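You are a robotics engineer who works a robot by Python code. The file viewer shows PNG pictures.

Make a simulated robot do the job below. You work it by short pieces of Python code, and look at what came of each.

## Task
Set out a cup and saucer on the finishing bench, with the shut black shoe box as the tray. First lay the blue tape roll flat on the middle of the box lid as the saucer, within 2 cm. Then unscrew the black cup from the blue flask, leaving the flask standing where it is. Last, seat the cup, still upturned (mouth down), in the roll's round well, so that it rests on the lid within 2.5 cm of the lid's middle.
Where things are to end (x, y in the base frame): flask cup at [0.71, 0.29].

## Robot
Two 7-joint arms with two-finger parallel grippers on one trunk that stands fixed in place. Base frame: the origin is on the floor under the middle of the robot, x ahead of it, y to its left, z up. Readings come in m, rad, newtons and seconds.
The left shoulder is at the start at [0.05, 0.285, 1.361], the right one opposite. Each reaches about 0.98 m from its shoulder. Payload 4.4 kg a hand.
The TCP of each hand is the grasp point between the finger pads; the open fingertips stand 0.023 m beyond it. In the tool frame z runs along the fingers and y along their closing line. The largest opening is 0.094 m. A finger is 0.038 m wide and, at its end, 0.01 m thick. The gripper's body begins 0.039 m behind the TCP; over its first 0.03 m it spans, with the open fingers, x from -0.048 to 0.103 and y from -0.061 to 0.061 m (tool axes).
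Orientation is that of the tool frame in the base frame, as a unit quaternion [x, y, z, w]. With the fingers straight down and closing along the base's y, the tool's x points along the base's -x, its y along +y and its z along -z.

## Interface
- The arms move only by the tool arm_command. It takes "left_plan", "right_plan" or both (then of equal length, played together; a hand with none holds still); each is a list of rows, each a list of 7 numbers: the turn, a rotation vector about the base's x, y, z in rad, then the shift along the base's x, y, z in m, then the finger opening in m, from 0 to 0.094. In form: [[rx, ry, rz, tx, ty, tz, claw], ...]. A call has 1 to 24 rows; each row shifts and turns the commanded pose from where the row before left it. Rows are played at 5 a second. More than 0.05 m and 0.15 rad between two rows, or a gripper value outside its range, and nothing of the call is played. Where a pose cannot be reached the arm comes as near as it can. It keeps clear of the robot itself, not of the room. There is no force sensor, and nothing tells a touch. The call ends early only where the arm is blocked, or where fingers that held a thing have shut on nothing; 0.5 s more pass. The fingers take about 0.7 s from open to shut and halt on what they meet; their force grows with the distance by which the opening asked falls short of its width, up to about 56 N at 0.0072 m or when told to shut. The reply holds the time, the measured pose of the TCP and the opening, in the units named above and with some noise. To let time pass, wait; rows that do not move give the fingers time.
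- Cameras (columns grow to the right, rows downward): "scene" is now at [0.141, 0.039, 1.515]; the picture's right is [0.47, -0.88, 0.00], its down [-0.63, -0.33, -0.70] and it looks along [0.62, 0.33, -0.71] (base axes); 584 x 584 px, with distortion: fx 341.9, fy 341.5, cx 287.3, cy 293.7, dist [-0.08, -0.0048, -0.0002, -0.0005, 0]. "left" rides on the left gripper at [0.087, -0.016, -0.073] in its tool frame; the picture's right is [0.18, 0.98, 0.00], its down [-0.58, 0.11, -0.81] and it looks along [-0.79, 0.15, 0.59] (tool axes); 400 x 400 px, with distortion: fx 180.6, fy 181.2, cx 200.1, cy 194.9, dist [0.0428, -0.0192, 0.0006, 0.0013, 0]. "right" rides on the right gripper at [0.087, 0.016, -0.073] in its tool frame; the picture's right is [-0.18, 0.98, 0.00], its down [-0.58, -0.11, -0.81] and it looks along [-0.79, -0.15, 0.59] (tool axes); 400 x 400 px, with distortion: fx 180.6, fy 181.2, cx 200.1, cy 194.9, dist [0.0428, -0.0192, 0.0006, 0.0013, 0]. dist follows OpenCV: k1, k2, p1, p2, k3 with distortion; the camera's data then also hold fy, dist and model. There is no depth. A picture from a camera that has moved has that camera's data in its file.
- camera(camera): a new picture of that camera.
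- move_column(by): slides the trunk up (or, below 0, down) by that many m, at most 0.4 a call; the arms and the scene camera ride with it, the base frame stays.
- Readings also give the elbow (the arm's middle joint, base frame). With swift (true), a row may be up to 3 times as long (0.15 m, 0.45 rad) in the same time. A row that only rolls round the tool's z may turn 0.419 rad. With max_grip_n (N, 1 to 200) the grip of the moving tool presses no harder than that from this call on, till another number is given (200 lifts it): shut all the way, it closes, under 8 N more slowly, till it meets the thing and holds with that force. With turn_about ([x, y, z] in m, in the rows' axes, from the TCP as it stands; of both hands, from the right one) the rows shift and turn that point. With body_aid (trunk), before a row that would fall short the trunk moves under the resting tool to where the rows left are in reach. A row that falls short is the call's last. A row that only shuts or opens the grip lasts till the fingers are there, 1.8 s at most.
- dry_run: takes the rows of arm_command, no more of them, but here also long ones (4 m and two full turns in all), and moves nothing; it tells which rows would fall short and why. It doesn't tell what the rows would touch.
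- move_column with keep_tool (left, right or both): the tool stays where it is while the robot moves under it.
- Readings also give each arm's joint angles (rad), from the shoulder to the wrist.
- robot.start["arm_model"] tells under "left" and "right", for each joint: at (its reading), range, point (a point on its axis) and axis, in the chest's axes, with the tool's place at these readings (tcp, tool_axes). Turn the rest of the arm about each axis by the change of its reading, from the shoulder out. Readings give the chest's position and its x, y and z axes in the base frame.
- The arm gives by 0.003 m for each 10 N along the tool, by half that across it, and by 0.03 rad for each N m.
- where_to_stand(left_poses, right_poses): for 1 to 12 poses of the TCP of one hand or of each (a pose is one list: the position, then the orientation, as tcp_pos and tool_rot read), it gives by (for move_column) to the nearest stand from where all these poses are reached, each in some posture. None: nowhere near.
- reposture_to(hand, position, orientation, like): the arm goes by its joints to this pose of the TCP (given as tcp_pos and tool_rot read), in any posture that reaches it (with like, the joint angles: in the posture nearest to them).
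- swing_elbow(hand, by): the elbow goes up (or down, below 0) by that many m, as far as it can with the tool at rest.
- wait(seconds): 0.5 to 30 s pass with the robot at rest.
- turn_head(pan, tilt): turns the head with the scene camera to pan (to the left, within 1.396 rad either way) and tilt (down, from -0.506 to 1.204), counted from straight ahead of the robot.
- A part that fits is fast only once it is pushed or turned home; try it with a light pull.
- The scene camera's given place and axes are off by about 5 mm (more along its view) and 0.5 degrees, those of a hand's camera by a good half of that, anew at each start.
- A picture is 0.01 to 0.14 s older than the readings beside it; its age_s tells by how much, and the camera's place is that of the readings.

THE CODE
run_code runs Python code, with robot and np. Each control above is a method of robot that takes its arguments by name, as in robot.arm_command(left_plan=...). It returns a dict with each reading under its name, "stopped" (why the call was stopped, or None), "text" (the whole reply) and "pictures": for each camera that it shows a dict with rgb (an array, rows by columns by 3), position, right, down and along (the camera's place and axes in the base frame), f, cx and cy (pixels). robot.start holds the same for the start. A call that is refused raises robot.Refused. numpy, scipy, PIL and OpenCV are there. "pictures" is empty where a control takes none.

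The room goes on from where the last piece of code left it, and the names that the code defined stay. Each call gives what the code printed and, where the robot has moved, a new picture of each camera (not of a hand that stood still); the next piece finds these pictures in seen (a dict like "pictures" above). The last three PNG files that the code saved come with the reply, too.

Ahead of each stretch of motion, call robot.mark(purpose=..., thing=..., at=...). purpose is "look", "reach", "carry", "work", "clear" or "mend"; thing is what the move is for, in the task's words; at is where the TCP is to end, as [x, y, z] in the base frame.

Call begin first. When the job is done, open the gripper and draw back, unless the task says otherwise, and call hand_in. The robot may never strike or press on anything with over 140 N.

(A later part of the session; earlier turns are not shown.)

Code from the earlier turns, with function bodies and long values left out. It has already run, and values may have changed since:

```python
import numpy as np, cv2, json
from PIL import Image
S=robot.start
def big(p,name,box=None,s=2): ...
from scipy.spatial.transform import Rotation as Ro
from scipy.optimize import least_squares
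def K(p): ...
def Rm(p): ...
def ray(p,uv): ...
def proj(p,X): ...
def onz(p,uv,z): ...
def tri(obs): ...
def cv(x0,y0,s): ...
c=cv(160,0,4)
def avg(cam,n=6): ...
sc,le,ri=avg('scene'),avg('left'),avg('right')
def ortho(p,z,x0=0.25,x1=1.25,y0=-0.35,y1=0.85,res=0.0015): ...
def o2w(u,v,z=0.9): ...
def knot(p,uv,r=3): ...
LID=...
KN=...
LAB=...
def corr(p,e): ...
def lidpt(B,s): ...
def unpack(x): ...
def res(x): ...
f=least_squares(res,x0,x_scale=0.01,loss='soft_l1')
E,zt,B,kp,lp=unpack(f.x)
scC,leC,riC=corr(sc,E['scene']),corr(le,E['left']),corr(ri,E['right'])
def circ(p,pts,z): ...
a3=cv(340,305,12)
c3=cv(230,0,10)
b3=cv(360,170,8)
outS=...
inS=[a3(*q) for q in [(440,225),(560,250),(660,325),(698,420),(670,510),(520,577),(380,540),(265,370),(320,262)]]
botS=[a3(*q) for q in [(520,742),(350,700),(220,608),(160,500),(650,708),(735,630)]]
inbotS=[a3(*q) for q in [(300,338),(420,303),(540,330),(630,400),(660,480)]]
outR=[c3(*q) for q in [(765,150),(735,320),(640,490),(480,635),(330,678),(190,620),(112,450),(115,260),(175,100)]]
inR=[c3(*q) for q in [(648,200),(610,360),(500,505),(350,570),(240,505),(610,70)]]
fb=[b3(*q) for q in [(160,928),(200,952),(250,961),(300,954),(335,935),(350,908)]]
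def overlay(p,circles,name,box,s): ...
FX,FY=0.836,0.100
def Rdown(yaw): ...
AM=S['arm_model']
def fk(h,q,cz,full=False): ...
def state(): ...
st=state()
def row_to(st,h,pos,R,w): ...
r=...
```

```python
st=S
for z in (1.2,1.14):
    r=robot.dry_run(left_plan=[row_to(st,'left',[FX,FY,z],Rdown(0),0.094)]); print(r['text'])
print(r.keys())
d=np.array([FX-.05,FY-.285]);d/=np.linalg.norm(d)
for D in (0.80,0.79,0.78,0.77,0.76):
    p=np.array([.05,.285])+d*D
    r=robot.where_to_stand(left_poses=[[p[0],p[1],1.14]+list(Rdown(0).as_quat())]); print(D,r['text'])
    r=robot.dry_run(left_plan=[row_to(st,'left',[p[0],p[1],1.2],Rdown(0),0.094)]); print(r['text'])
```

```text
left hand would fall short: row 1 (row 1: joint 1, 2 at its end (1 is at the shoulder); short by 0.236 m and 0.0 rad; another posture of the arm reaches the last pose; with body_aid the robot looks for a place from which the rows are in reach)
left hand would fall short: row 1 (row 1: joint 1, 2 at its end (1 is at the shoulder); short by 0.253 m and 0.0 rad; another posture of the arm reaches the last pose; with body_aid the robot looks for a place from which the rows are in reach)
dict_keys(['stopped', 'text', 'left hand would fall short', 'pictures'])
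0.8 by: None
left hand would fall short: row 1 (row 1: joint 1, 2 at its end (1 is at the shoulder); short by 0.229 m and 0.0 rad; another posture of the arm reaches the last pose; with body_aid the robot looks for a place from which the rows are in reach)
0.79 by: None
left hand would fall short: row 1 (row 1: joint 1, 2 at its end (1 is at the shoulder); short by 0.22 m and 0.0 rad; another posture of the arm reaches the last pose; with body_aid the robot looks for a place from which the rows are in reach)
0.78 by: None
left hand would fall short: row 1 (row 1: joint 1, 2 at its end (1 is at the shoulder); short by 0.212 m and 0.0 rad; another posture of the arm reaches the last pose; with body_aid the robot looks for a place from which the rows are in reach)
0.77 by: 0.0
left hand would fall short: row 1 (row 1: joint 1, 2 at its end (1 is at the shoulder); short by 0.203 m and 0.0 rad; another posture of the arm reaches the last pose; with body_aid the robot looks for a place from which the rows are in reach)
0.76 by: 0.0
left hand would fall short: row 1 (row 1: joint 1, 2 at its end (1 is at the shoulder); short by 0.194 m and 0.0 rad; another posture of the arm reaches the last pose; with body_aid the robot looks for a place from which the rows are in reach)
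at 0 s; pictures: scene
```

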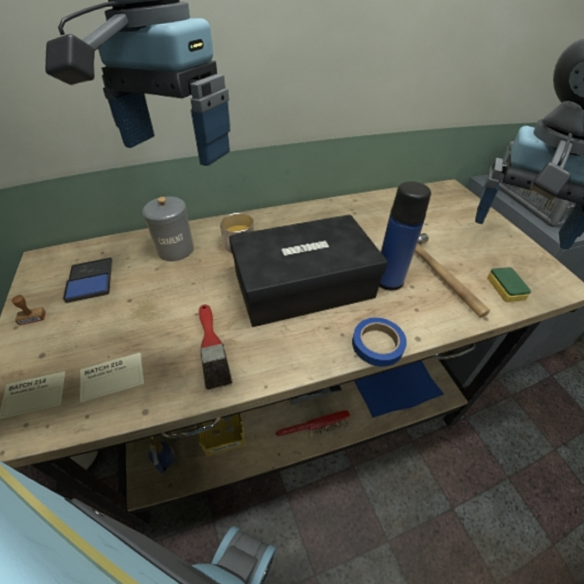

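```python
def ik(h,pos,R,q0,cz=1.3616,w=0.002):
    lo,hi=np.array(AM[h]['range']).T; Rt=R.as_matrix()
    def r(q):
        P,RT=fk(h,q,cz); return np.r_[P-pos,0.3*cv2.Rodrigues(RT@Rt.T)[0].ravel(),w*(q-q0)*[1,1,1,.2,1,1,.05]]
    f=least_squares(r,np.clip(q0,lo+1e-3,hi-1e-3),bounds=(lo,hi)); return f.x,np.linalg.norm(f.fun[:6]).round(4),fk(h,f.x,cz,True)[2][3]
RX,RY=0.624,0.064
for q0 in ([1.2,0.3,1.0,1.2,1.9,-1.5,0.],[1.2,0.3,1.0,1.2,-1.2,1.5,0.],[1.2,0.3,-1.0,1.2,1.9,-1.5,0.]):
  q0=np.array(q0);print(q0)
  for nm,pos in (('pre',[RX,RY+.045,1.06]),('roll',[RX,RY+.045,0.925]),('lid',[.715,.333,1.045]),('cup',[FX,FY,1.135])):
    print(nm,ik('left',np.array(pos),Rdown(0),q0))
def Rside(yaw,pitch): return Ro.from_euler('z',yaw)*Ro.from_euler('y',-(np.pi/2-pitch))*Ro.from_quat([0,1,0,0])
for yaw in (50,55,60):
    Rr=Rside(np.radians(yaw),np.radians(10)); print(Rr.as_matrix()[:,0],ik('right',np.array([FX,FY,1.055]),Rr,np.array(S['right_joint angles'])))
    pre=np.array([FX,FY,1.055])-0.11*Rr.as_matrix()[:,2]
    print(robot.dry_run(right_plan=[row_to(S,'right',pre,Rr,0.094),[0,0,0]+list(0.11*Rr.as_matrix()[:,2])+[0.094]])['text'])
```

```text
[ 1.2  0.3  1.   1.2  1.9 -1.5  0. ]
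pre (array([ 0.7998,  0.2422, -0.7737,  1.5409,  0.7342, -1.9561,  0.8096]), np.float64(0.0), array([0.3548, 0.3721, 1.0853]))
roll (array([ 0.6383,  0.1906, -0.7541,  1.3708,  0.5543, -1.7384,  0.6816]), np.float64(0.0), array([0.3089, 0.3511, 1.0369]))
lid (array([ 0.8043,  0.4018, -0.4865,  1.2679,  0.6483, -1.8716,  0.313 ]), np.float64(0.0), array([0.3434, 0.4406, 1.1036]))
cup (array([ 1.3069, -0.1264, -0.5411,  0.4241,  0.4917, -1.6827,  0.3333]), np.float64(0.0), array([0.4555, 0.2218, 1.2698]))
[ 1.2  0.3  1.   1.2 -1.2  1.5  0. ]
pre (array([ 0.527 , -0.3317, -0.0853,  1.5208,  2.8623,  2.0071, -3.002 ]), np.float64(0.0308), array([0.2667, 0.1466, 1.0289]))
roll (array([ 0.4302, -0.3096, -0.0598,  1.3653,  2.8623,  1.821 , -3.002 ]), np.float64(0.0088), array([0.2348, 0.1558, 1.0067]))
lid (array([ 0.7525, -0.0831,  0.1064,  1.2077,  2.8623,  1.9505, -3.002 ]), np.float64(0.0956), array([0.3507, 0.2522, 1.0695]))
cup (array([ 1.2934, -0.3108,  0.3745,  0.4195,  2.6938,  1.6855, -3.002 ]), np.float64(0.0005), array([0.4419, 0.1635, 1.2694]))
[ 1.2  0.3 -1.   1.2  1.9 -1.5  0. ]
pre (array([ 1.227 ,  0.4513, -1.4222,  1.541 ,  1.2631, -1.5558,  1.0689]), np.float64(0.0), array([0.415 , 0.4504, 1.234 ]))
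roll (array([ 1.0814,  0.3952, -1.5034,  1.371 ,  1.1486, -1.3646,  1.0047]), np.float64(0.0), array([0.3996, 0.4282, 1.1769]))
lid (array([ 1.2024,  0.6736, -1.3278,  1.2681,  1.2961, -1.493 ,  0.5701]), np.float64(0.0), array([0.3693, 0.5318, 1.2434]))
cup (array([ 1.4628, -0.0249, -1.4475,  0.4245,  1.4118, -1.5241,  0.4465]), np.float64(0.0), array([0.4672, 0.2547, 1.3188]))
[-0.1116 -0.133  -0.9848] (array([ 1.2574, -0.0055, -1.7775,  0.7062, -2.1729, -0.2245, -2.6276]), np.float64(0.0001), array([ 0.4482, -0.2631,  1.2283]))
every row is in reach
[-0.0996 -0.1422 -0.9848] (array([ 1.2982, -0.0305, -1.9083,  0.6476, -2.3127, -0.3413, -2.3805]), np.float64(0.0001), array([ 0.452 , -0.2533,  1.2424]))
every row is in reach
[-0.0868 -0.1504 -0.9848] (array([ 1.3139, -0.0616, -1.9932,  0.5707, -2.4159, -0.4637, -2.2152]), np.float64(0.0001), array([ 0.4523, -0.2409,  1.2475]))
every row is in reach
at 0 s; pictures: scene
```

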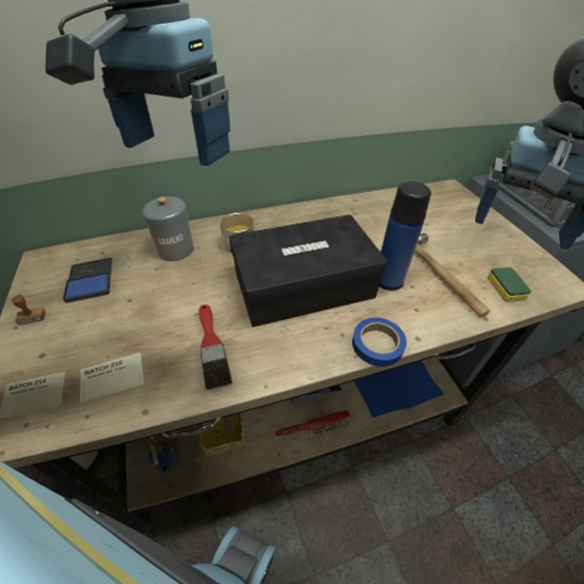

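```python
yawR=np.radians(40); Rg=Rdown(yawR); ty=Rg.as_matrix()[:,1]
grip=np.array([RX,RY,0])+0.0447*ty
pre=grip+[0,0,1.02]
qpre,e,el=ik('left',pre,Rg,np.array([1.2,0.45,-1.4,1.5,1.26,-1.5,1.5]));print(pre,qpre,e,el)
q0=np.array(S['left_joint angles'])
for s_ in np.linspace(0,1,11):
    P,RT,pts=fk('left',q0+(qpre-q0)*s_,1.3616,True); print(round(s_,1),P,RT[:,2],pts[5],pts[3])
print(robot.dry_run(left_plan=[row_to(S,'left',pre,Rg,0.094)])['text'])
```

```text
[0.5953 0.0982 1.02  ] [ 1.1328  0.4466 -1.4068  1.5872  1.1777 -1.5443  1.8113] 0.0 [0.4022 0.4486 1.2002]
0.0 [0.4076 0.3089 1.3805] [-0.0003 -0.0002 -1.    ] [0.4077 0.3089 1.5425] [0.1429 0.597  1.6278]
0.1 [0.4285 0.3923 1.377 ] [ 0.0754 -0.0777 -0.9941] [0.4164 0.4049 1.5381] [0.0976 0.6448 1.574 ]
0.2 [0.4397 0.4622 1.3476] [ 0.1212 -0.1539 -0.9806] [0.4201 0.4871 1.5064] [0.0688 0.6796 1.5058]
0.3 [0.4503 0.5067 1.2953] [ 0.1351 -0.2309 -0.9636] [0.4285 0.5441 1.4514] [0.0601 0.6998 1.4297]
0.4 [0.467  0.5182 1.2292] [ 0.1178 -0.3038 -0.9454] [0.448  0.5674 1.3823] [0.0729 0.7048 1.353 ]
0.5 [0.4914 0.4947 1.1611] [ 0.0728 -0.3612 -0.9296] [0.4797 0.5532 1.3117] [0.106  0.6943 1.2831]
0.6 [0.5207 0.4398 1.1018] [ 0.0089 -0.3874 -0.9219] [0.5194 0.5026 1.2511] [0.1558 0.6689 1.2265]
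0.7 [0.5494 0.362  1.058 ] [-0.0569 -0.3673 -0.9284] [0.5587 0.4215 1.2084] [0.2172 0.6297 1.1882]
0.8 [0.5723 0.2721 1.0314] [-0.0991 -0.2919 -0.9513] [0.5884 0.3194 1.1855] [0.2833 0.5784 1.1711]
0.9 [0.587  0.1812 1.02  ] [-0.0883 -0.1639 -0.9825] [0.6014 0.2078 1.1791] [0.3472 0.5173 1.1757]
1.0 [0.5953 0.0982 1.02  ] [-0. -0. -1.] [0.5953 0.0982 1.182 ] [0.4022 0.4486 1.2002]
left hand would fall short: row 1 (row 1: joint 1, 2 at its end (1 is at the shoulder); short by 0.167 m and 0.244 rad; another posture of the arm reaches the last pose; with body_aid the robot looks for a place from which the rows are in reach)
at 0 s; pictures: scene
```

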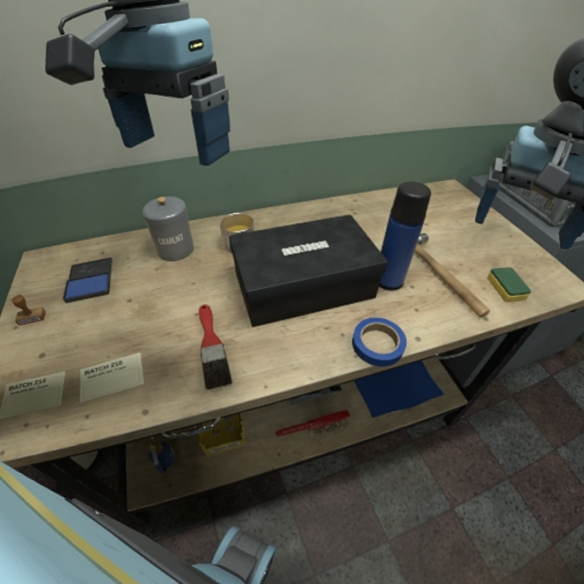

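```python
p1=np.array([0.565,0.145,1.12]); R1=Rdown(np.radians(30))
q1,e,el=ik('left',p1,R1,np.array([1.2,0.55,-1.35,1.6,1.3,-1.6,1.5]));print(q1,e,el)
for s_ in np.linspace(0,1,6):
    P,RT,pts=fk('left',q0+(q1-q0)*s_,1.3616,True); print(round(s_,1),P)
robot.mark(purpose='reach',thing='blue tape roll',at=[float(grip[0]),float(grip[1]),0.927])
st=robot.reposture_to(hand='left',position=p1.tolist(),orientation=R1.as_quat().tolist(),like=q1.tolist())
print(st['text'])
L1=avg('left',4); S1=avg('scene',4); st1=st
```

```text
[ 1.2408  0.5948 -1.3476  1.8054  1.3135 -1.6648  1.6914] 0.0 [0.3909 0.5042 1.2495]
0.0 [0.4076 0.3089 1.3805]
0.2 [0.4237 0.4463 1.3573]
0.4 [0.4425 0.4948 1.267 ]
0.6 [0.4907 0.4319 1.1725]
0.8 [0.541  0.2934 1.124 ]
1.0 [0.565 0.145 1.12 ]
Traceback (most recent call last):
  File "code14", line 7, in <module>
    st=robot.reposture_to(hand='left',position=p1.tolist(),orientation=R1.as_quat().tolist(),like=q1.tolist())
Refused: it found no way there; nothing moved
at 0 s; pictures: scene
```

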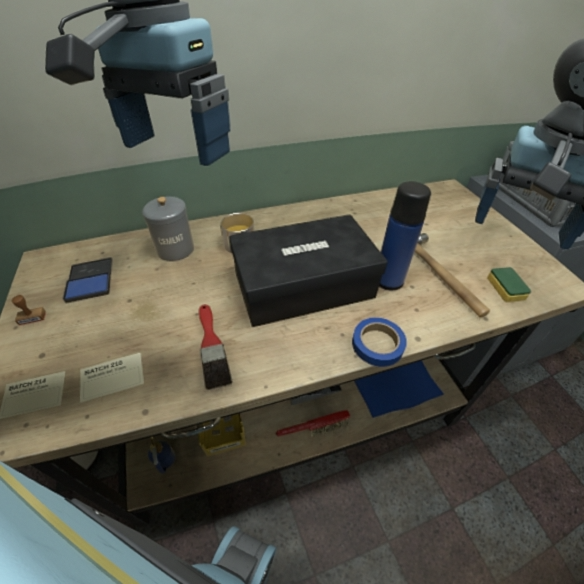

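```python
def dev(h,q0,q1):
    Ps=np.array([fk(h,q0+(q1-q0)*s_,1.3616)[0] for s_ in np.linspace(0,1,21)])
    d=Ps[-1]-Ps[0]; t=np.clip((Ps-Ps[0])@d/(d@d),0,1); return np.linalg.norm(Ps-Ps[0]-np.outer(t,d),axis=1).max().round(3),Ps[:,2].min().round(3)
for p in ([0.565,0.145,1.12],[0.53,0.19,1.18],[0.5,0.2,1.2],[0.48,0.24,1.27]):
    for qq in ([0.8,0.4,-0.7,1.8,0.9,-1.9,1.4],[1.2,0.55,-1.35,1.6,1.3,-1.6,1.5],[1.5,0.7,-1.8,1.8,1.6,-1.3,1.5],[1.8,0.7,-2.3,1.8,1.8,-1.0,1.5]):
        q,e,el=ik('left',np.array(p),R1,np.array(qq)); print(p,q,e,el,dev('left',q0,q))
```

```text
[0.565, 0.145, 1.12] [ 0.8744  0.4322 -0.862   1.8052  0.9893 -2.0071  1.5342] 0.0 [0.3558 0.4471 1.1228] (np.float64(0.256), np.float64(1.103))
[0.565, 0.145, 1.12] [ 1.2408  0.5948 -1.3476  1.8054  1.3135 -1.6648  1.6914] 0.0 [0.3909 0.5042 1.2495] (np.float64(0.231), np.float64(1.118))
[0.565, 0.145, 1.12] [ 1.5896  0.5957 -1.7883  1.8055  1.5376 -1.366   1.7351] 0.0 [0.4087 0.5045 1.3639] (np.float64(0.21), np.float64(1.12))
[0.565, 0.145, 1.12] [ 1.8978  0.4766 -2.1921  1.8056  1.7752 -1.0633  1.7076] 0.0 [0.4143 0.4632 1.4728] (np.float64(0.187), np.float64(1.119))
[0.53, 0.19, 1.18] [ 0.9957  0.6047 -0.9077  1.9615  1.222  -2.0071  1.6443] 0.0 [0.3542 0.5108 1.179 ] (np.float64(0.215), np.float64(1.167))
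[0.53, 0.19, 1.18] [ 1.2938  0.7263 -1.284   1.9616  1.4164 -1.74    1.7161] 0.0 [0.3659 0.5496 1.2776] (np.float64(0.202), np.float64(1.177))
[0.53, 0.19, 1.18] [ 1.6773  0.742  -1.7491  1.9617  1.6034 -1.4429  1.7343] 0.0 [0.3715 0.5543 1.3923] (np.float64(0.187), np.float64(1.18))
[0.53, 0.19, 1.18] [ 2.0289  0.6264 -2.1874  1.9618  1.8093 -1.1368  1.6911] 0.0 [0.3689 0.518  1.5059] (np.float64(0.167), np.float64(1.178))
[0.5, 0.2, 1.2] [ 1.0323  0.6663 -0.9231  2.0564  1.3111 -2.0071  1.7183] 0.0 [0.3481 0.532  1.1975] (np.float64(0.198), np.float64(1.188))
[0.5, 0.2, 1.2] [ 1.31    0.7752 -1.2619  2.0564  1.4626 -1.7657  1.7655] 0.0 [0.3543 0.5653 1.2866] (np.float64(0.187), np.float64(1.197))
[0.5, 0.2, 1.2] [ 1.7054  0.7968 -1.728   2.0565  1.626  -1.4735  1.7733] 0.0 [0.3554 0.5715 1.3997] (np.float64(0.174), np.float64(1.2))
[0.5, 0.2, 1.2] [ 2.0823  0.6828 -2.1823  2.0566  1.8131 -1.1632  1.7255] 0.0 [0.3488 0.5373 1.5161] (np.float64(0.157), np.float64(1.199))
[0.48, 0.24, 1.27] [ 1.2048  0.7989 -0.9407  2.1144  1.531  -2.0071  1.7496] 0.0 [0.3386 0.5747 1.2636] (np.float64(0.17), np.float64(1.254))
[0.48, 0.24, 1.27] [ 1.3957  0.8714 -1.1735  2.1144  1.6101 -1.8535  1.7497] 0.0 [0.3315 0.5945 1.3196] (np.float64(0.166), np.float64(1.258))
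[0.48, 0.24, 1.27] [ 1.8077  0.9125 -1.658   2.1145  1.7466 -1.5823  1.7203] 0.0 [0.3156 0.605  1.4238] (np.float64(0.16), np.float64(1.264))
[0.48, 0.24, 1.27] [ 2.2204  0.8186 -2.1501  2.1146  1.9091 -1.2968  1.6449] 0.0 [0.295  0.5802 1.5338] (np.float64(0.149), np.float64(1.264))
at 0 s; pictures: none, as the robot has not moved
```

```python
p1=np.array([0.52,0.185,1.19])
q1,e,el=ik('left',p1,R1,np.array([1.5,0.7,-1.8,1.8,1.6,-1.3,1.5]));print(q1,dev('left',q0,q1))
robot.mark(purpose='reach',thing='blue tape roll',at=[float(grip[0]),float(grip[1]),0.927])
st=robot.reposture_to(hand='left',position=p1.tolist(),orientation=R1.as_quat().tolist(),like=q1.tolist())
print(st['text'])
L1=avg('left',4); S1=avg('scene',4); st1=st
```

```text
[ 1.6912  0.7413 -1.7392  1.9892  1.6171 -1.4555  1.7613] (np.float64(0.182), np.float64(1.19))
time: 5.2
left_tcp_pos: [0.5181, 0.1848, 1.1896]
left_tool_rot: [-0.26, 0.966, 0.001, -0.001]
left_gripper_width: 0.0941
left_joint angles: [1.66, 0.744, -1.709, 1.988, 1.6, -1.477, 1.765]
left_elbow: [0.3723, 0.5543, 1.3916]
right_tcp_pos: [0.5985, -0.0626, 1.2856]
right_tool_rot: [0.0, 1.0, 0.0, 0.0]
right_gripper_width: 0.0941
right_joint angles: [1.51, 0.368, -1.286, 1.604, -1.621, 1.834, -1.922]
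right_elbow: [0.4485, -0.4166, 1.3425]
trunk travel left (down, up): [-0.441, 0.123]
chest position: [-0.0008, 0.0004, 1.364]
chest axes: [[1.0, 0.0, 0.0005], [0.0, 1.0, 0.0001], [-0.0005, -0.0001, 1.0]]
head pan, tilt: [0.487, 0.796]
at 5 s; pictures: scene, left
```

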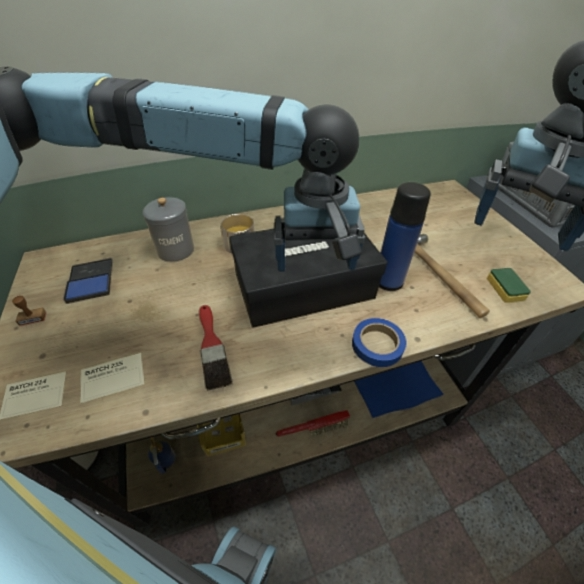

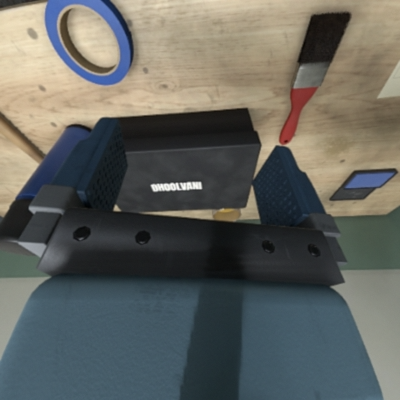

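```python
from scipy.interpolate import PchipInterpolator
def pose(h): return np.array(st[h+'_tcp_pos']),Ro.from_quat(st[h+'_tool_rot'])
def rows_from(Ps,Rs,ws):
    return [[float(v) for v in list((Rs[i+1]*Rs[i].inv()).as_rotvec())+list(Ps[i+1]-Ps[i])+[ws[i+1]]] for i in range(len(Ps)-1)]
def ease(n,k=0.6):
    t=np.linspace(0,1,n+1); return t-k*np.sin(2*np.pi*t)/(2*np.pi)
def bez(ctrl,s):
    from math import comb
    ctrl=np.array(ctrl,float); m=len(ctrl)-1; t=np.linspace(0,1,400)
    C=sum(comb(m,i)*np.outer((1-t)**(m-i)*t**i,ctrl[i]) for i in range(m+1))
    L=np.r_[0,np.cumsum(np.linalg.norm(np.diff(C,axis=0),axis=1))]+1e-12*t
    return np.array([np.interp(s*L[-1],L,C[:,j]) for j in range(3)]).T
def plan(h,ctrl,R,w0,w1,n,k=0.6,rv=None):
    P,R0=pose(h); s=ease(n,k); Ps=bez([P]+list(ctrl),s)
    if rv is None: rv=(R*R0.inv()).as_rotvec()
    Rs=[Ro.from_rotvec(np.array(rv)*x)*R0 for x in s]
    return rows_from(Ps,Rs,w0+(w1-w0)*s)
def brief(r):
    print(r['stopped'],r['time'])
    for h in ('left','right'):
        print(h,np.array(r[h+'_tcp_pos']),np.array(r[h+'_tool_rot']),r[h+'_gripper_width'],np.array(r[h+'_joint angles']),np.array(r[h+'_elbow']))
    print(r['chest position'])
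pre=grip+[0,0,0.985]
rows=plan('left',[pre+[0,0,0.09],pre],Rg,0.094,0.052,9)
print(robot.dry_run(left_plan=rows)['text'])
st=robot.arm_command(left_plan=rows); brief(st); print(pre)
L2=avg('left',4); S2=avg('scene',4); st2=st
big(L1,'a.png',(0,0,330,230),3); big(L2,'b.png',(0,0,400,230),3)
```

```text
every row is in reach
None 7.9
left [0.5975 0.0978 0.9857] [-0.341  0.94  -0.001  0.   ] 0.051 [ 1.365  0.421 -1.803  1.541  1.384 -1.251  1.866] [0.4325 0.4403 1.2729]
right [ 0.5991 -0.0624  1.2857] [0. 1. 0. 0.] 0.0941 [ 1.513  0.368 -1.285  1.604 -1.618  1.838 -1.92 ] [ 0.4487 -0.4188  1.3432]
[0.0001, -0.0008, 1.3614]
[0.5953 0.0982 0.985 ]
at 8 s; pictures: scene, left, a.png, b.png
```

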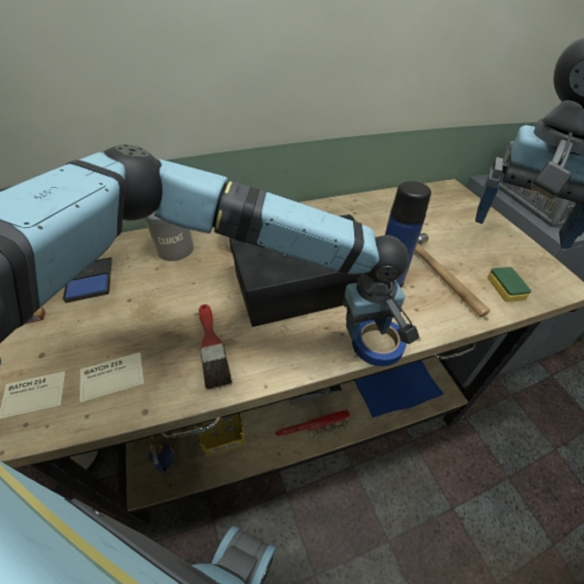

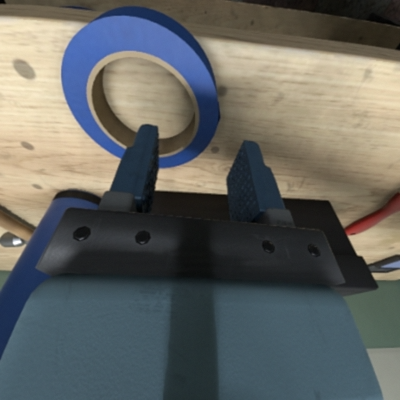

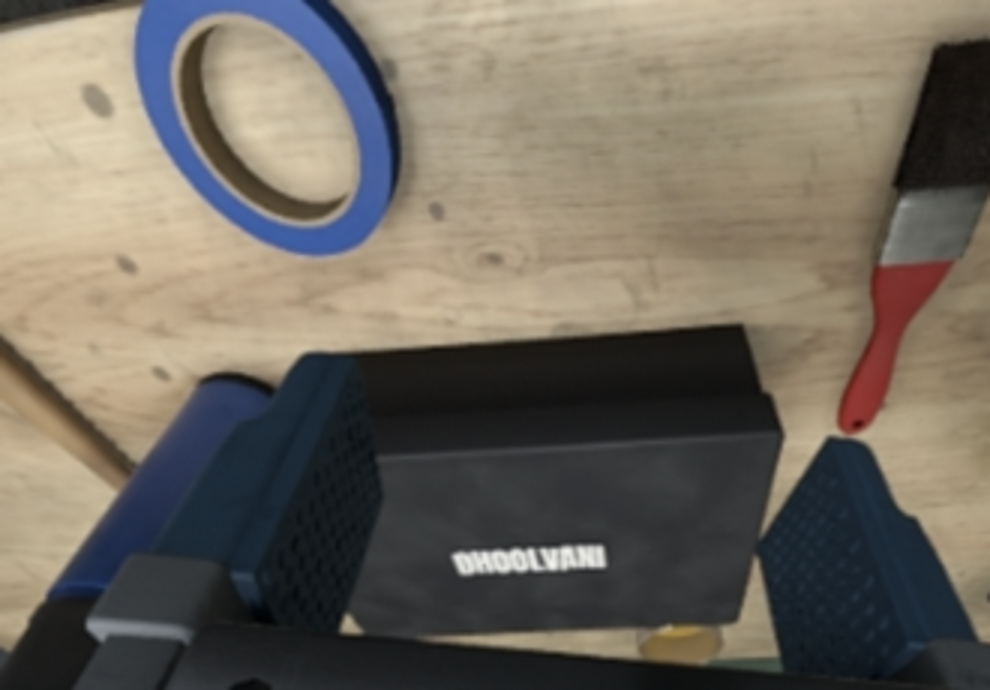

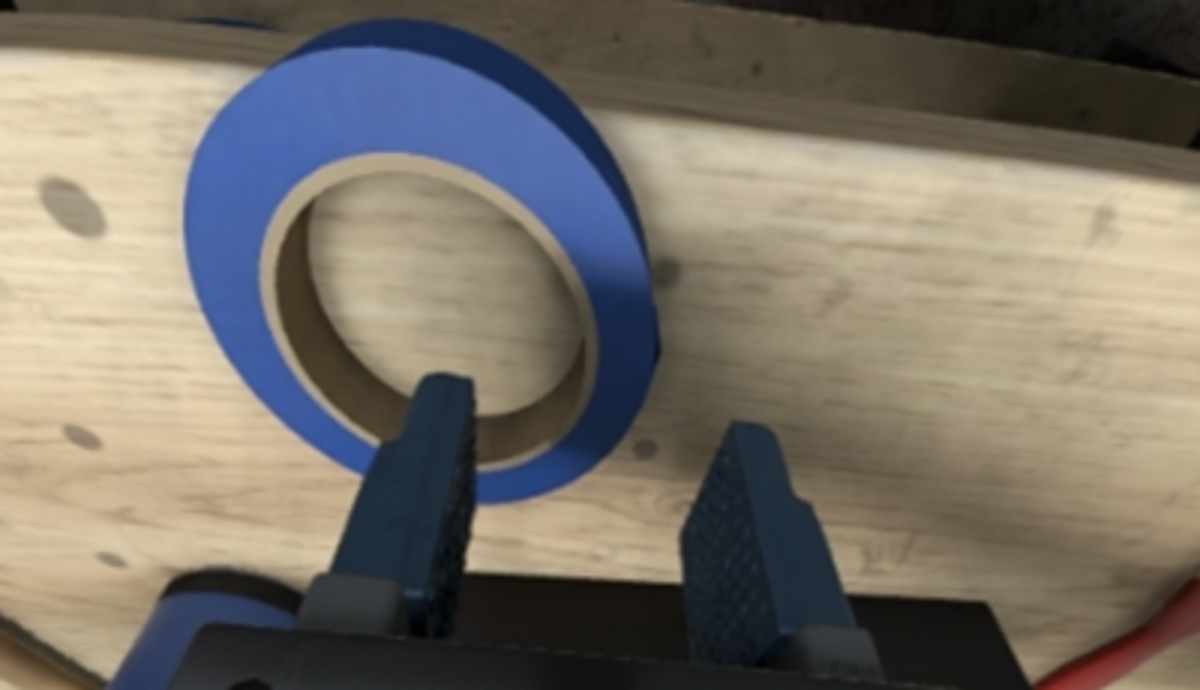

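```python
CMD={'left':[p1+np.sum(np.array(rows)[:,3:6],0),Rg*Ro.from_quat(st1['left_tool_rot']).inv()*R1],'right':[np.array([0.5995,-0.0624,1.286]),Ro.from_quat([0,1,0,0])]}
def pose(h): return CMD[h][0].copy(),CMD[h][1]
def go(left=None,right=None,**kw):
    global st
    a_={}
    if left is not None:a_['left_plan']=left
    if right is not None:a_['right_plan']=right
    st=robot.arm_command(**a_,**kw)
    for h,rw in (('left',left),('right',right)):
        if rw is None: continue
        for r in rw: CMD[h]=[CMD[h][0]+r[3:6],Ro.from_rotvec(r[:3])*CMD[h][1]]
        print('cmd',h,CMD[h][0],CMD[h][1].as_quat())
    brief(st)
    if st['stopped']: print(st['text'])
d3=cv(0,0,3)
KN[0]+=[('left',L1,d3(97,100)),('left',L2,d3(73,207))]
KN[1]+=[('left',L1,d3(437,211)),('left',L2,d3(645,449))]
KN[2]+=[('left',L1,d3(127,265)),('left',L2,d3(83,437))]
KN[3]+=[('left',L1,d3(160,374)),('left',L2,d3(111,560))]
KN[8]+=[('left',L1,d3(743,324)),('left',L2,d3(987,602))]
LID[0][1].append(('left',L1,d3(783,432))); LID[3][1].append(('left',L1,d3(738,621))); LID[2][1].append(('left',L1,d3(368,636)))
f=least_squares(res,f.x,x_scale=0.01,loss='soft_l1')
E,zt,B,kp,lp=unpack(f.x); sd=np.sqrt(np.diag(np.linalg.inv(f.jac.T@f.jac)))
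print(E,zt,B,sd[6:12],sd[18:25]); print(np.round(f.fun,1))
L2C=corr(L2,E['left']);L1C=corr(L1,E['left']);scC=corr(sc,E['scene']);riC=corr(ri,E['right'])
out2=[d3(*q) for q in [(370,46),(275,66),(205,135),(184,220),(205,320),(270,412),(350,468),(500,503),(580,473),(645,390),(653,310),(620,205),(550,122),(460,65)]]
in2=[d3(*q) for q in [(395,171),(320,195),(276,275),(300,355),(370,432),(490,465),(560,435),(585,350),(560,270),(490,200)]]
out1=[d3(*q) for q in [(135,50),(165,150),(240,228),(320,256),(375,225),(392,160),(365,70)]]
for z in (0.915,0.92,0.925): print(z,circ(L2C,out2,z),circ(L2C,in2,z),circ(L1C,out1,z),circ(scC,outS,z))
print(circ(L2C,[d3(*q) for q in [(309,230),(325,310),(380,380),(490,416),(550,388),(578,345)]],zt))
P,R=np.array(st['left_tcp_pos']),Ro.from_quat(st['left_tool_rot'])
print((proj(L2C,P+R.apply([[.019,-.0255,.023],[.019,.0255,.023],[-.019,.0255,.023]]))+.5)*3)
```

```text
{'scene': array([-0.0072,  0.0042, -0.0008,  0.0019, -0.0001,  0.0116]), 'left': array([-0.0019,  0.001 ,  0.0009,  0.0038,  0.0025,  0.0029]), 'right': array([ 0.0003,  0.0025, -0.0014,  0.0018, -0.0016, -0.004 ])} 0.9011426051063861 [ 0.7138  0.2897  1.0193  0.3154  0.1939 -0.7849] [0.002  0.0024 0.0021 0.0016 0.0025 0.0023] [0.003  0.0013 0.0015 0.003  0.0012 0.0012 0.0036]
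[-1.   0.6 -0.1  0.5 -0.   1.7 -0.5  0.3  0.2  1.5  1.   0.7  0.1  0.6
 -0.3  0.7 -0.6 -1.  -0.7 -0.5  0.6 -0.4 -0.2 -1.1  0.2 -0.3 -0.6  0.4
  0.5 -0.6 -0.5  0.1  0.3  0.3  0.2 -0.   0.3 -0.2 -0.1 -0.3  0.3  0.3
 -0.3 -1.   0.1  0.3  0.6 -0.5 -0.2  0.8  0.5 -0.8  0.2 -0.2 -0.2 -0.
 -0.1  0.   0.4 -0.3  0.3 -0.4  0.1 -0.1  0.2 -0.2 -0.2  0.4 -0.   0.5
  0.2  0.8  0.3  0.6  1.2  0.2 -0.5 -1.1 -0.2  0.4 -1.   2.3  0.3 -0.1
 -0.2 -0.1 -0.3  0.1  0.1  0.6  0.3  0.5  0.9 -0.7  0.5  0.   0.  -0.6
 -0.7 -0.1  0.2 -0.2 -0.6 -0.  -0.6 -0.9 -0.8  1.1  0.1 -0.1  1.2  1.
 -0.2  0.3  0.1  0.7 -1.3  0.   0.4 -0.8  1.8  1.2 -0.7  0.7  0.1 -0.2
 -0.6  0.6]
0.915 (array([0.6312, 0.0698, 0.0604]), np.float64(0.0008)) (array([0.631 , 0.0711, 0.0412]), np.float64(0.0011)) (array([0.6291, 0.0651, 0.0582]), np.float64(0.0014)) (array([0.6328, 0.0679, 0.0574]), np.float64(0.0009))
0.92 (array([0.6281, 0.0685, 0.0583]), np.float64(0.0007)) (array([0.628 , 0.0698, 0.0398]), np.float64(0.0011)) (array([0.6265, 0.066 , 0.0573]), np.float64(0.0014)) (array([0.6287, 0.0677, 0.0569]), np.float64(0.0008))
0.925 (array([0.625 , 0.0673, 0.0562]), np.float64(0.0007)) (array([0.6249, 0.0685, 0.0384]), np.float64(0.001)) (array([0.624 , 0.067 , 0.0565]), np.float64(0.0013)) (array([0.6247, 0.0674, 0.0564]), np.float64(0.0008))
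(array([0.6256, 0.0677, 0.0375]), np.float64(0.0003))
[[481.0159 372.5971]
 [728.4345 412.6481]
 [675.414  532.7801]]
at 8 s; pictures: none, as the robot has not moved
```

```python
RX,RY=0.625,0.0677
g=np.array([RX,RY,0.929])+0.0447*ty
rows=plan('left',[g],Rg,0.052,0.052,4)+[[0,0,0,0,0,0,0.0]]
robot.mark(purpose='reach',thing='blue tape roll',at=g.tolist())
go(left=rows,max_grip_n=30)
L3=avg('left',4); st3=st; big(L3,'a.png',(0,0,400,230),3)
```

```text
cmd left [0.5963 0.1019 0.929 ] [-0.342   0.9397  0.     -0.    ]
None 10.8
left [0.5959 0.101  0.9283] [-0.341  0.94  -0.001  0.   ] 0.0216 [ 1.293  0.396 -1.841  1.464  1.34  -1.175  1.843] [0.4311 0.4301 1.2527]
right [ 0.599  -0.0624  1.2857] [0. 1. 0. 0.] 0.0941 [ 1.511  0.368 -1.285  1.604 -1.62   1.836 -1.92 ] [ 0.4509 -0.4136  1.3442]
[0.0001, -0.0009, 1.3633]
at 11 s; pictures: scene, left, a.png
```

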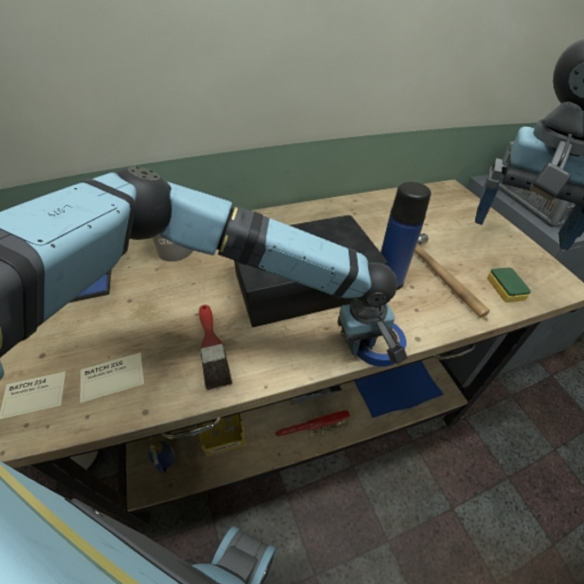

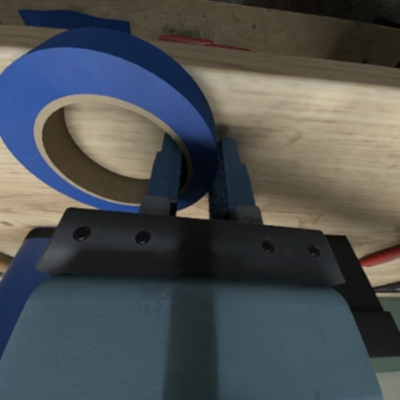

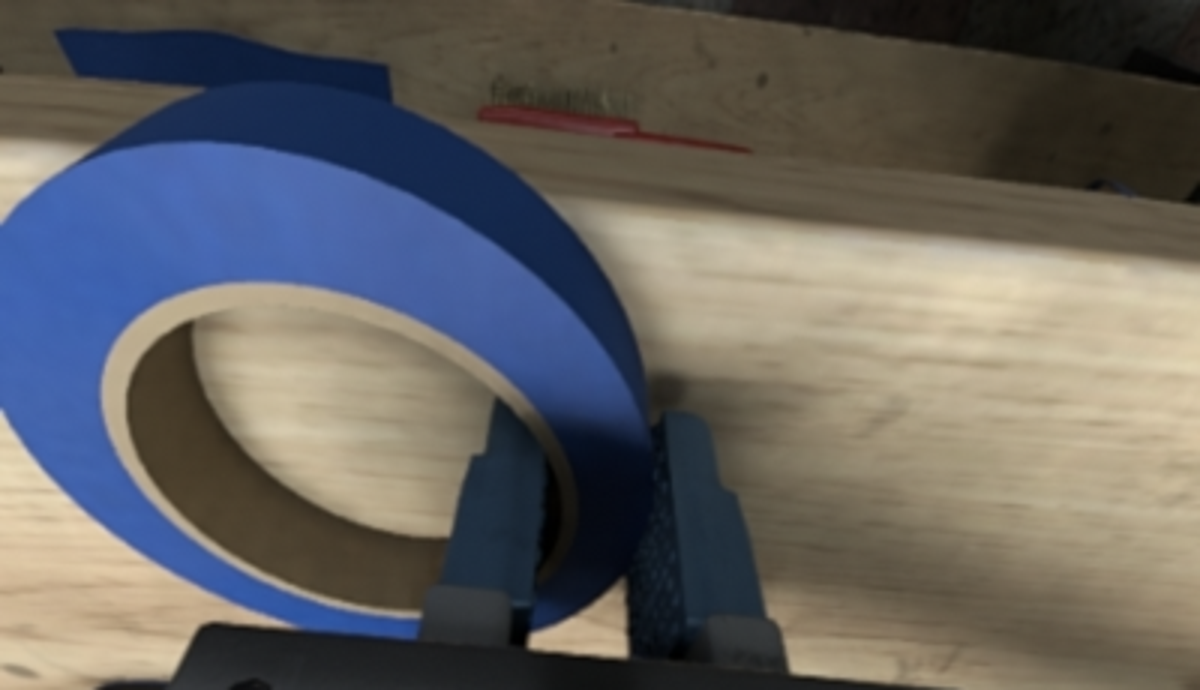

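```python
L3C=corr(L3,E['left'])
out3=[d3(*q) for q in [(0,228),(90,158),(190,141),(330,162),(480,233),(600,345),(650,450),(635,560),(540,628),(380,638),(200,585),(60,478)]]
print(circ(L3C,out3,0.925))
Rp=Rdown(np.radians(-30)); C=np.array([0.713,0.290]); tp=np.r_[C,1.0473]+0.0447*Rp.as_matrix()[:,1]
rows=plan('left',[g+[-0.01,0.0,0.15],g+[-0.01,0.04,0.21],tp+[-0.01,-0.02,0.09],tp+[0,0,0.022]],Rp,0,0,16,k=0.7)
print(CMD['left'][0]+np.cumsum(np.array(rows)[:,3:6],0)); print(np.linalg.norm(np.array(rows)[:,:3],axis=1).max(),np.linalg.norm(np.array(rows)[:,3:6],axis=1).max())
t=robot.dry_run(left_plan=rows)['text'];print(t)
if t.startswith('every'):
    robot.mark(purpose='carry',thing='blue tape roll',at=tp.tolist())
    go(left=rows)
    L4=avg('left',4);S4=avg('scene',4); st4=st; big(L4,'a.png',(0,0,400,230),3); big(S4,'b.png',(220,170,440,340),5)
```

```text
(array([0.6222, 0.0678, 0.0557]), np.float64(0.001))
[[0.5957 0.102  0.9372]
 [0.595  0.1022 0.948 ]
 [0.5942 0.1029 0.9637]
 [0.5933 0.1049 0.9859]
 [0.5934 0.11   1.0146]
 [0.5968 0.1215 1.0481]
 [0.6073 0.1436 1.0802]
 [0.6261 0.1752 1.1027]
 [0.6492 0.2099 1.1138]
 [0.6727 0.2429 1.116 ]
 [0.6937 0.2715 1.1121]
 [0.7106 0.294  1.1044]
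 [0.7225 0.3101 1.0949]
 [0.7298 0.3202 1.0852]
 [0.7336 0.3258 1.0767]
 [0.7353 0.3287 1.0693]]
0.12844562195777798 0.04318180214401488
every row is in reach
cmd left [0.7353 0.3287 1.0693] [ 0.2588  0.9659 -0.     -0.    ]
None 14.5
left [0.7362 0.3292 1.0693] [0.257 0.966 0.002 0.   ] 0.0216 [ 1.482  0.637 -1.752  1.199  1.587 -1.328  0.045] [0.3953 0.5174 1.33  ]
right [ 0.5992 -0.0624  1.2855] [0. 1. 0. 0.] 0.0941 [ 1.51   0.368 -1.286  1.604 -1.62   1.836 -1.922] [ 0.446  -0.4188  1.343 ]
[0.0006, 0.0007, 1.364]
at 15 s; pictures: scene, left, a.png, b.png
```

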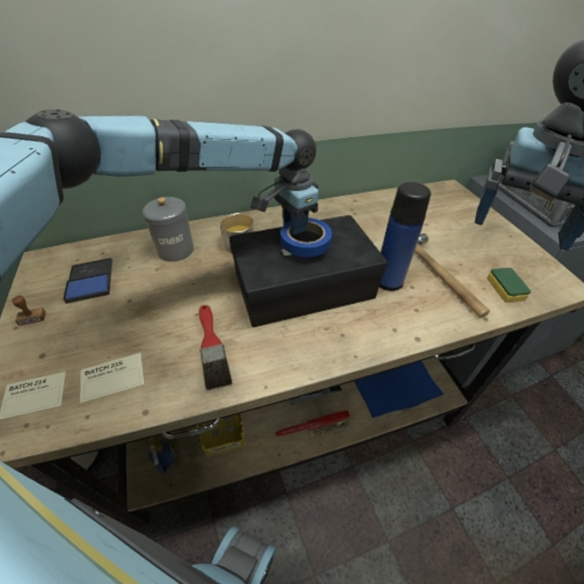

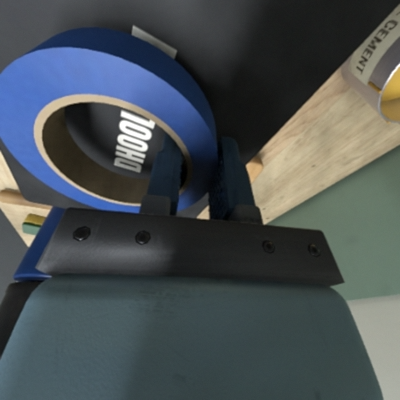

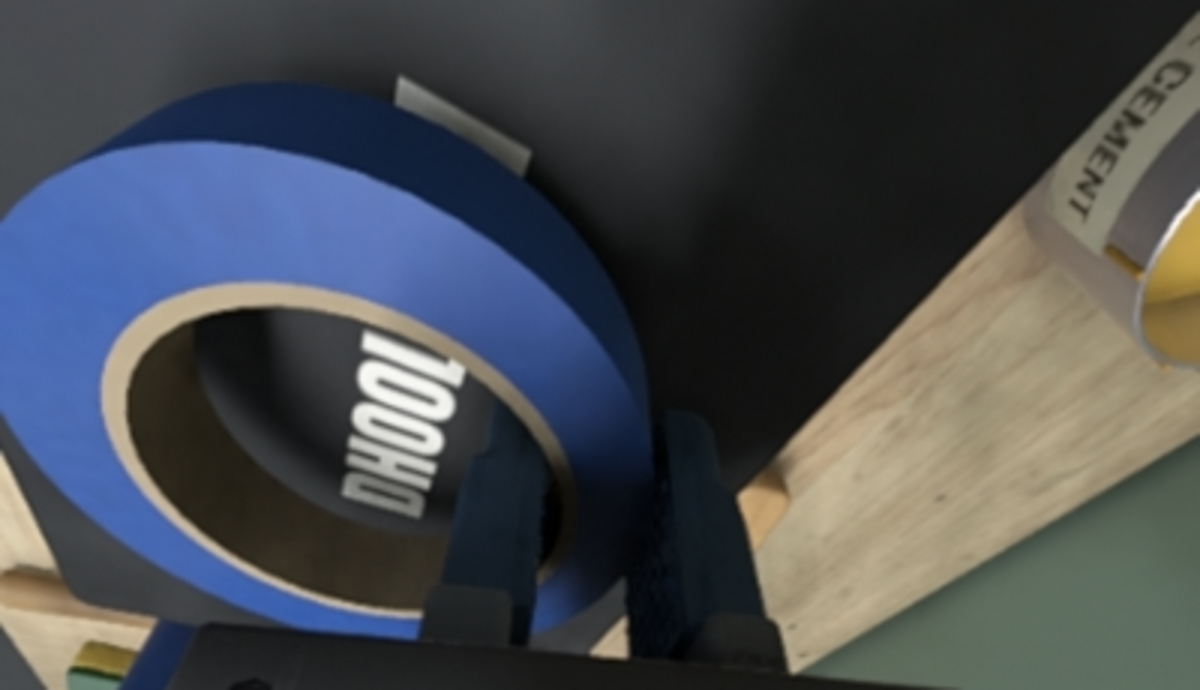

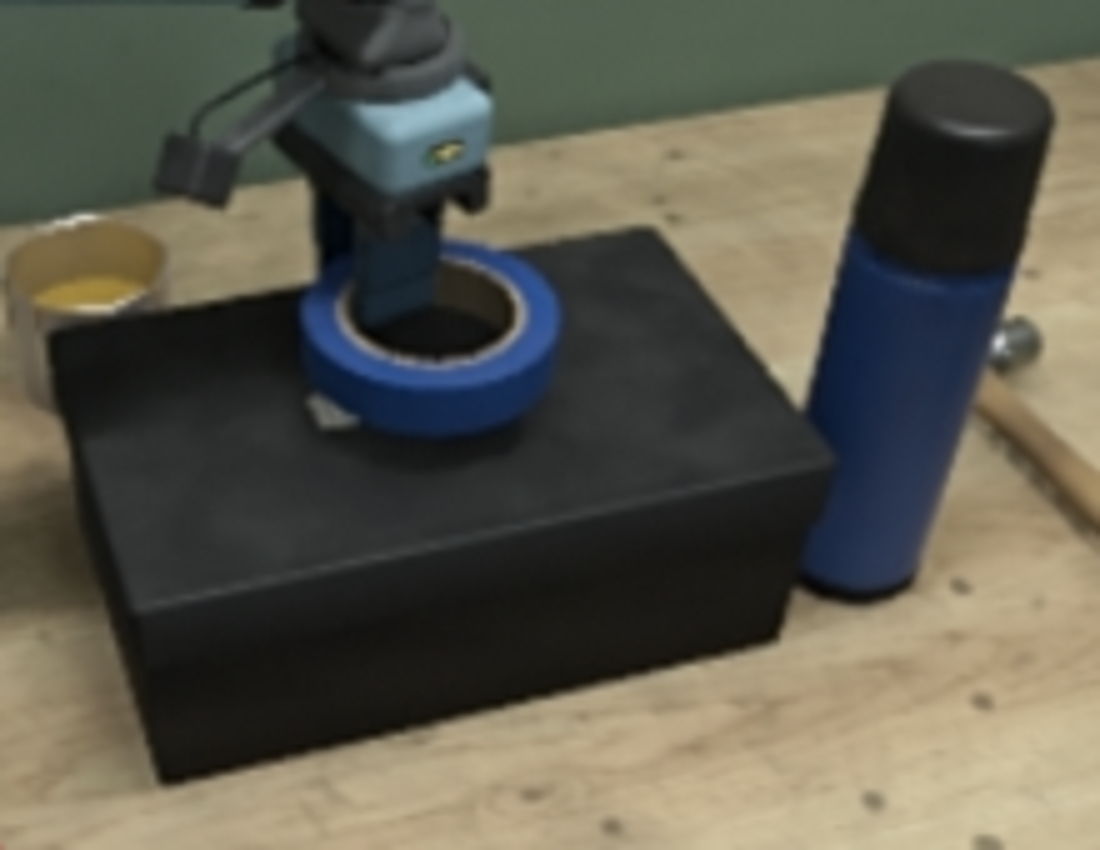

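```python
for i,(u4,u1) in enumerate([((399,75),(605,545)),((531,151),(606,568)),((341,495),(452,552)),((420,519),(459,575))]):
    LAB[i]+=[('left',L4,d3(*u4)),('left',L1,d3(*u1))]
f=least_squares(res,f.x,x_scale=0.01,loss='soft_l1')
E,zt,B,kp,lp=unpack(f.x); sd=np.sqrt(np.diag(np.linalg.inv(f.jac.T@f.jac)))
print(E,zt,B,sd[6:12],sd[18:25],lp,lp.mean(0)); print(np.round(f.fun,1))
L4C=corr(L4,E['left']);L3C=corr(L3,E['left']);L2C=corr(L2,E['left'])
print(circ(L2C,out2,zt+.024),circ(L3C,out3,zt+.024),circ(L4C,out3,zt+.024+1.0693-0.9283))
```

```text
{'scene': array([-0.0075,  0.0041, -0.0008,  0.0022,  0.0001,  0.0105]), 'left': array([-0.0023,  0.0006,  0.0006,  0.004 ,  0.002 ,  0.002 ]), 'right': array([ 0.0005,  0.002 , -0.0014,  0.0012, -0.0015, -0.0046])} 0.9011383271575064 [ 0.714   0.2897  1.0186  0.316   0.1944 -0.785 ] [0.001  0.0015 0.002  0.0009 0.0022 0.0018] [0.0028 0.0008 0.0007 0.0028 0.0011 0.0011 0.0034] [[0.669  0.321 ]
 [0.6857 0.3375]
 [0.745  0.244 ]
 [0.7625 0.2609]] [0.7155 0.2909]
[-1.1  0.6 -0.1  0.6  0.   1.5 -0.6  0.1  0.1  1.6  0.8  0.5  0.1  0.5
 -0.4  0.5 -0.6 -1.1 -0.7 -0.5  0.4 -0.4 -0.2 -1.1  0.1 -0.3 -0.6  0.4
  0.4 -0.6 -0.7  0.2  0.3  0.2  0.2 -0.   0.2 -0.2 -0.  -0.3  0.3  0.4
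 -0.4 -1.   0.2  0.2  0.7 -0.6 -0.1  0.9  0.5 -0.8  0.3 -0.3 -0.1  0.
 -0.1  0.   0.3 -0.3  0.3 -0.4  0.1 -0.1  0.1 -0.2 -0.1  0.4  0.1  0.5
  0.1  0.8  0.1  0.7  1.3  0.3 -0.5 -1.1 -0.2  0.4 -1.1  2.3  0.3 -0.1
  0.6 -1.  -0.4  1.4 -0.  -0.3 -0.3  0.2  0.3  0.7  0.2  0.8  0.1  0.1
  0.5 -1.2  0.4 -0.5  0.8 -0.   0.3 -0.8 -0.2  0.2 -0.5  0.3 -0.8  0.1
  0.3 -0.2 -1.   0.1  0.   0.3  1.  -1.  -0.8 -0.6 -0.6  1.2 -0.1 -0.
  1.   1.3 -0.4  0.4 -0.1  0.8 -1.1 -0.   0.3 -0.8  2.   1.  -0.9  0.8
  0.3 -0.1 -0.7  0.4]
(array([0.6244, 0.0666, 0.0562]), np.float64(0.0007)) (array([0.6215, 0.0671, 0.0557]), np.float64(0.001)) (array([0.7141, 0.2932, 0.0555]), np.float64(0.0009))
at 15 s; pictures: none, as the robot has not moved
```

```python
tp=CMD['left'][0]+[-0.001,-0.002,0]; tp[2]=1.0453
robot.mark(purpose='carry',thing='blue tape roll',at=tp.tolist())
go(left=plan('left',[tp],Rp,0,0,3))
L5=avg('left',3); st5=st; big(L5,'a.png',(0,0,400,230),3)
up=tp+[0,0,0.05]
robot.mark(purpose='clear',thing='blue tape roll',at=up.tolist())
go(left=[[0,0,0,0,0,0,0.048]]+plan('left',[up],Rp,0.048,0.048,3))
L6=avg('left',4);S6=avg('scene',4); st6=st; big(L6,'b.png',(0,0,400,230),3); big(S6,'c.png',(220,170,440,340),5)
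```

```text
cmd left [0.7343 0.3267 1.0453] [ 0.2588  0.9659 -0.      0.    ]
None 15.6
left [0.7346 0.3256 1.0482] [ 0.257  0.966  0.001 -0.001] 0.0216 [ 1.449  0.627 -1.751  1.18   1.573 -1.302  0.042] [0.3986 0.5151 1.3154]
right [ 0.5983 -0.0625  1.2862] [0. 1. 0. 0.] 0.0941 [ 1.51   0.368 -1.286  1.604 -1.621  1.834 -1.922] [ 0.4468 -0.4192  1.3478]
[-0.0014, 0.0001, 1.3624]
cmd left [0.7343 0.3267 1.0953] [ 0.2588  0.9659 -0.      0.    ]
None 17.3
left [0.7342 0.327  1.0953] [ 0.257  0.966  0.001 -0.001] 0.0477 [ 1.518  0.649 -1.747  1.227  1.6   -1.361  0.058] [0.3954 0.5221 1.3411]
right [ 0.6006 -0.0621  1.2853] [0. 1. 0. 0.] 0.0941 [ 1.511  0.368 -1.285  1.604 -1.62   1.836 -1.92 ] [ 0.4468 -0.4192  1.3478]
[0.0001, -0.0005, 1.3617]
at 17 s; pictures: scene, left, a.png, b.png, c.png
```

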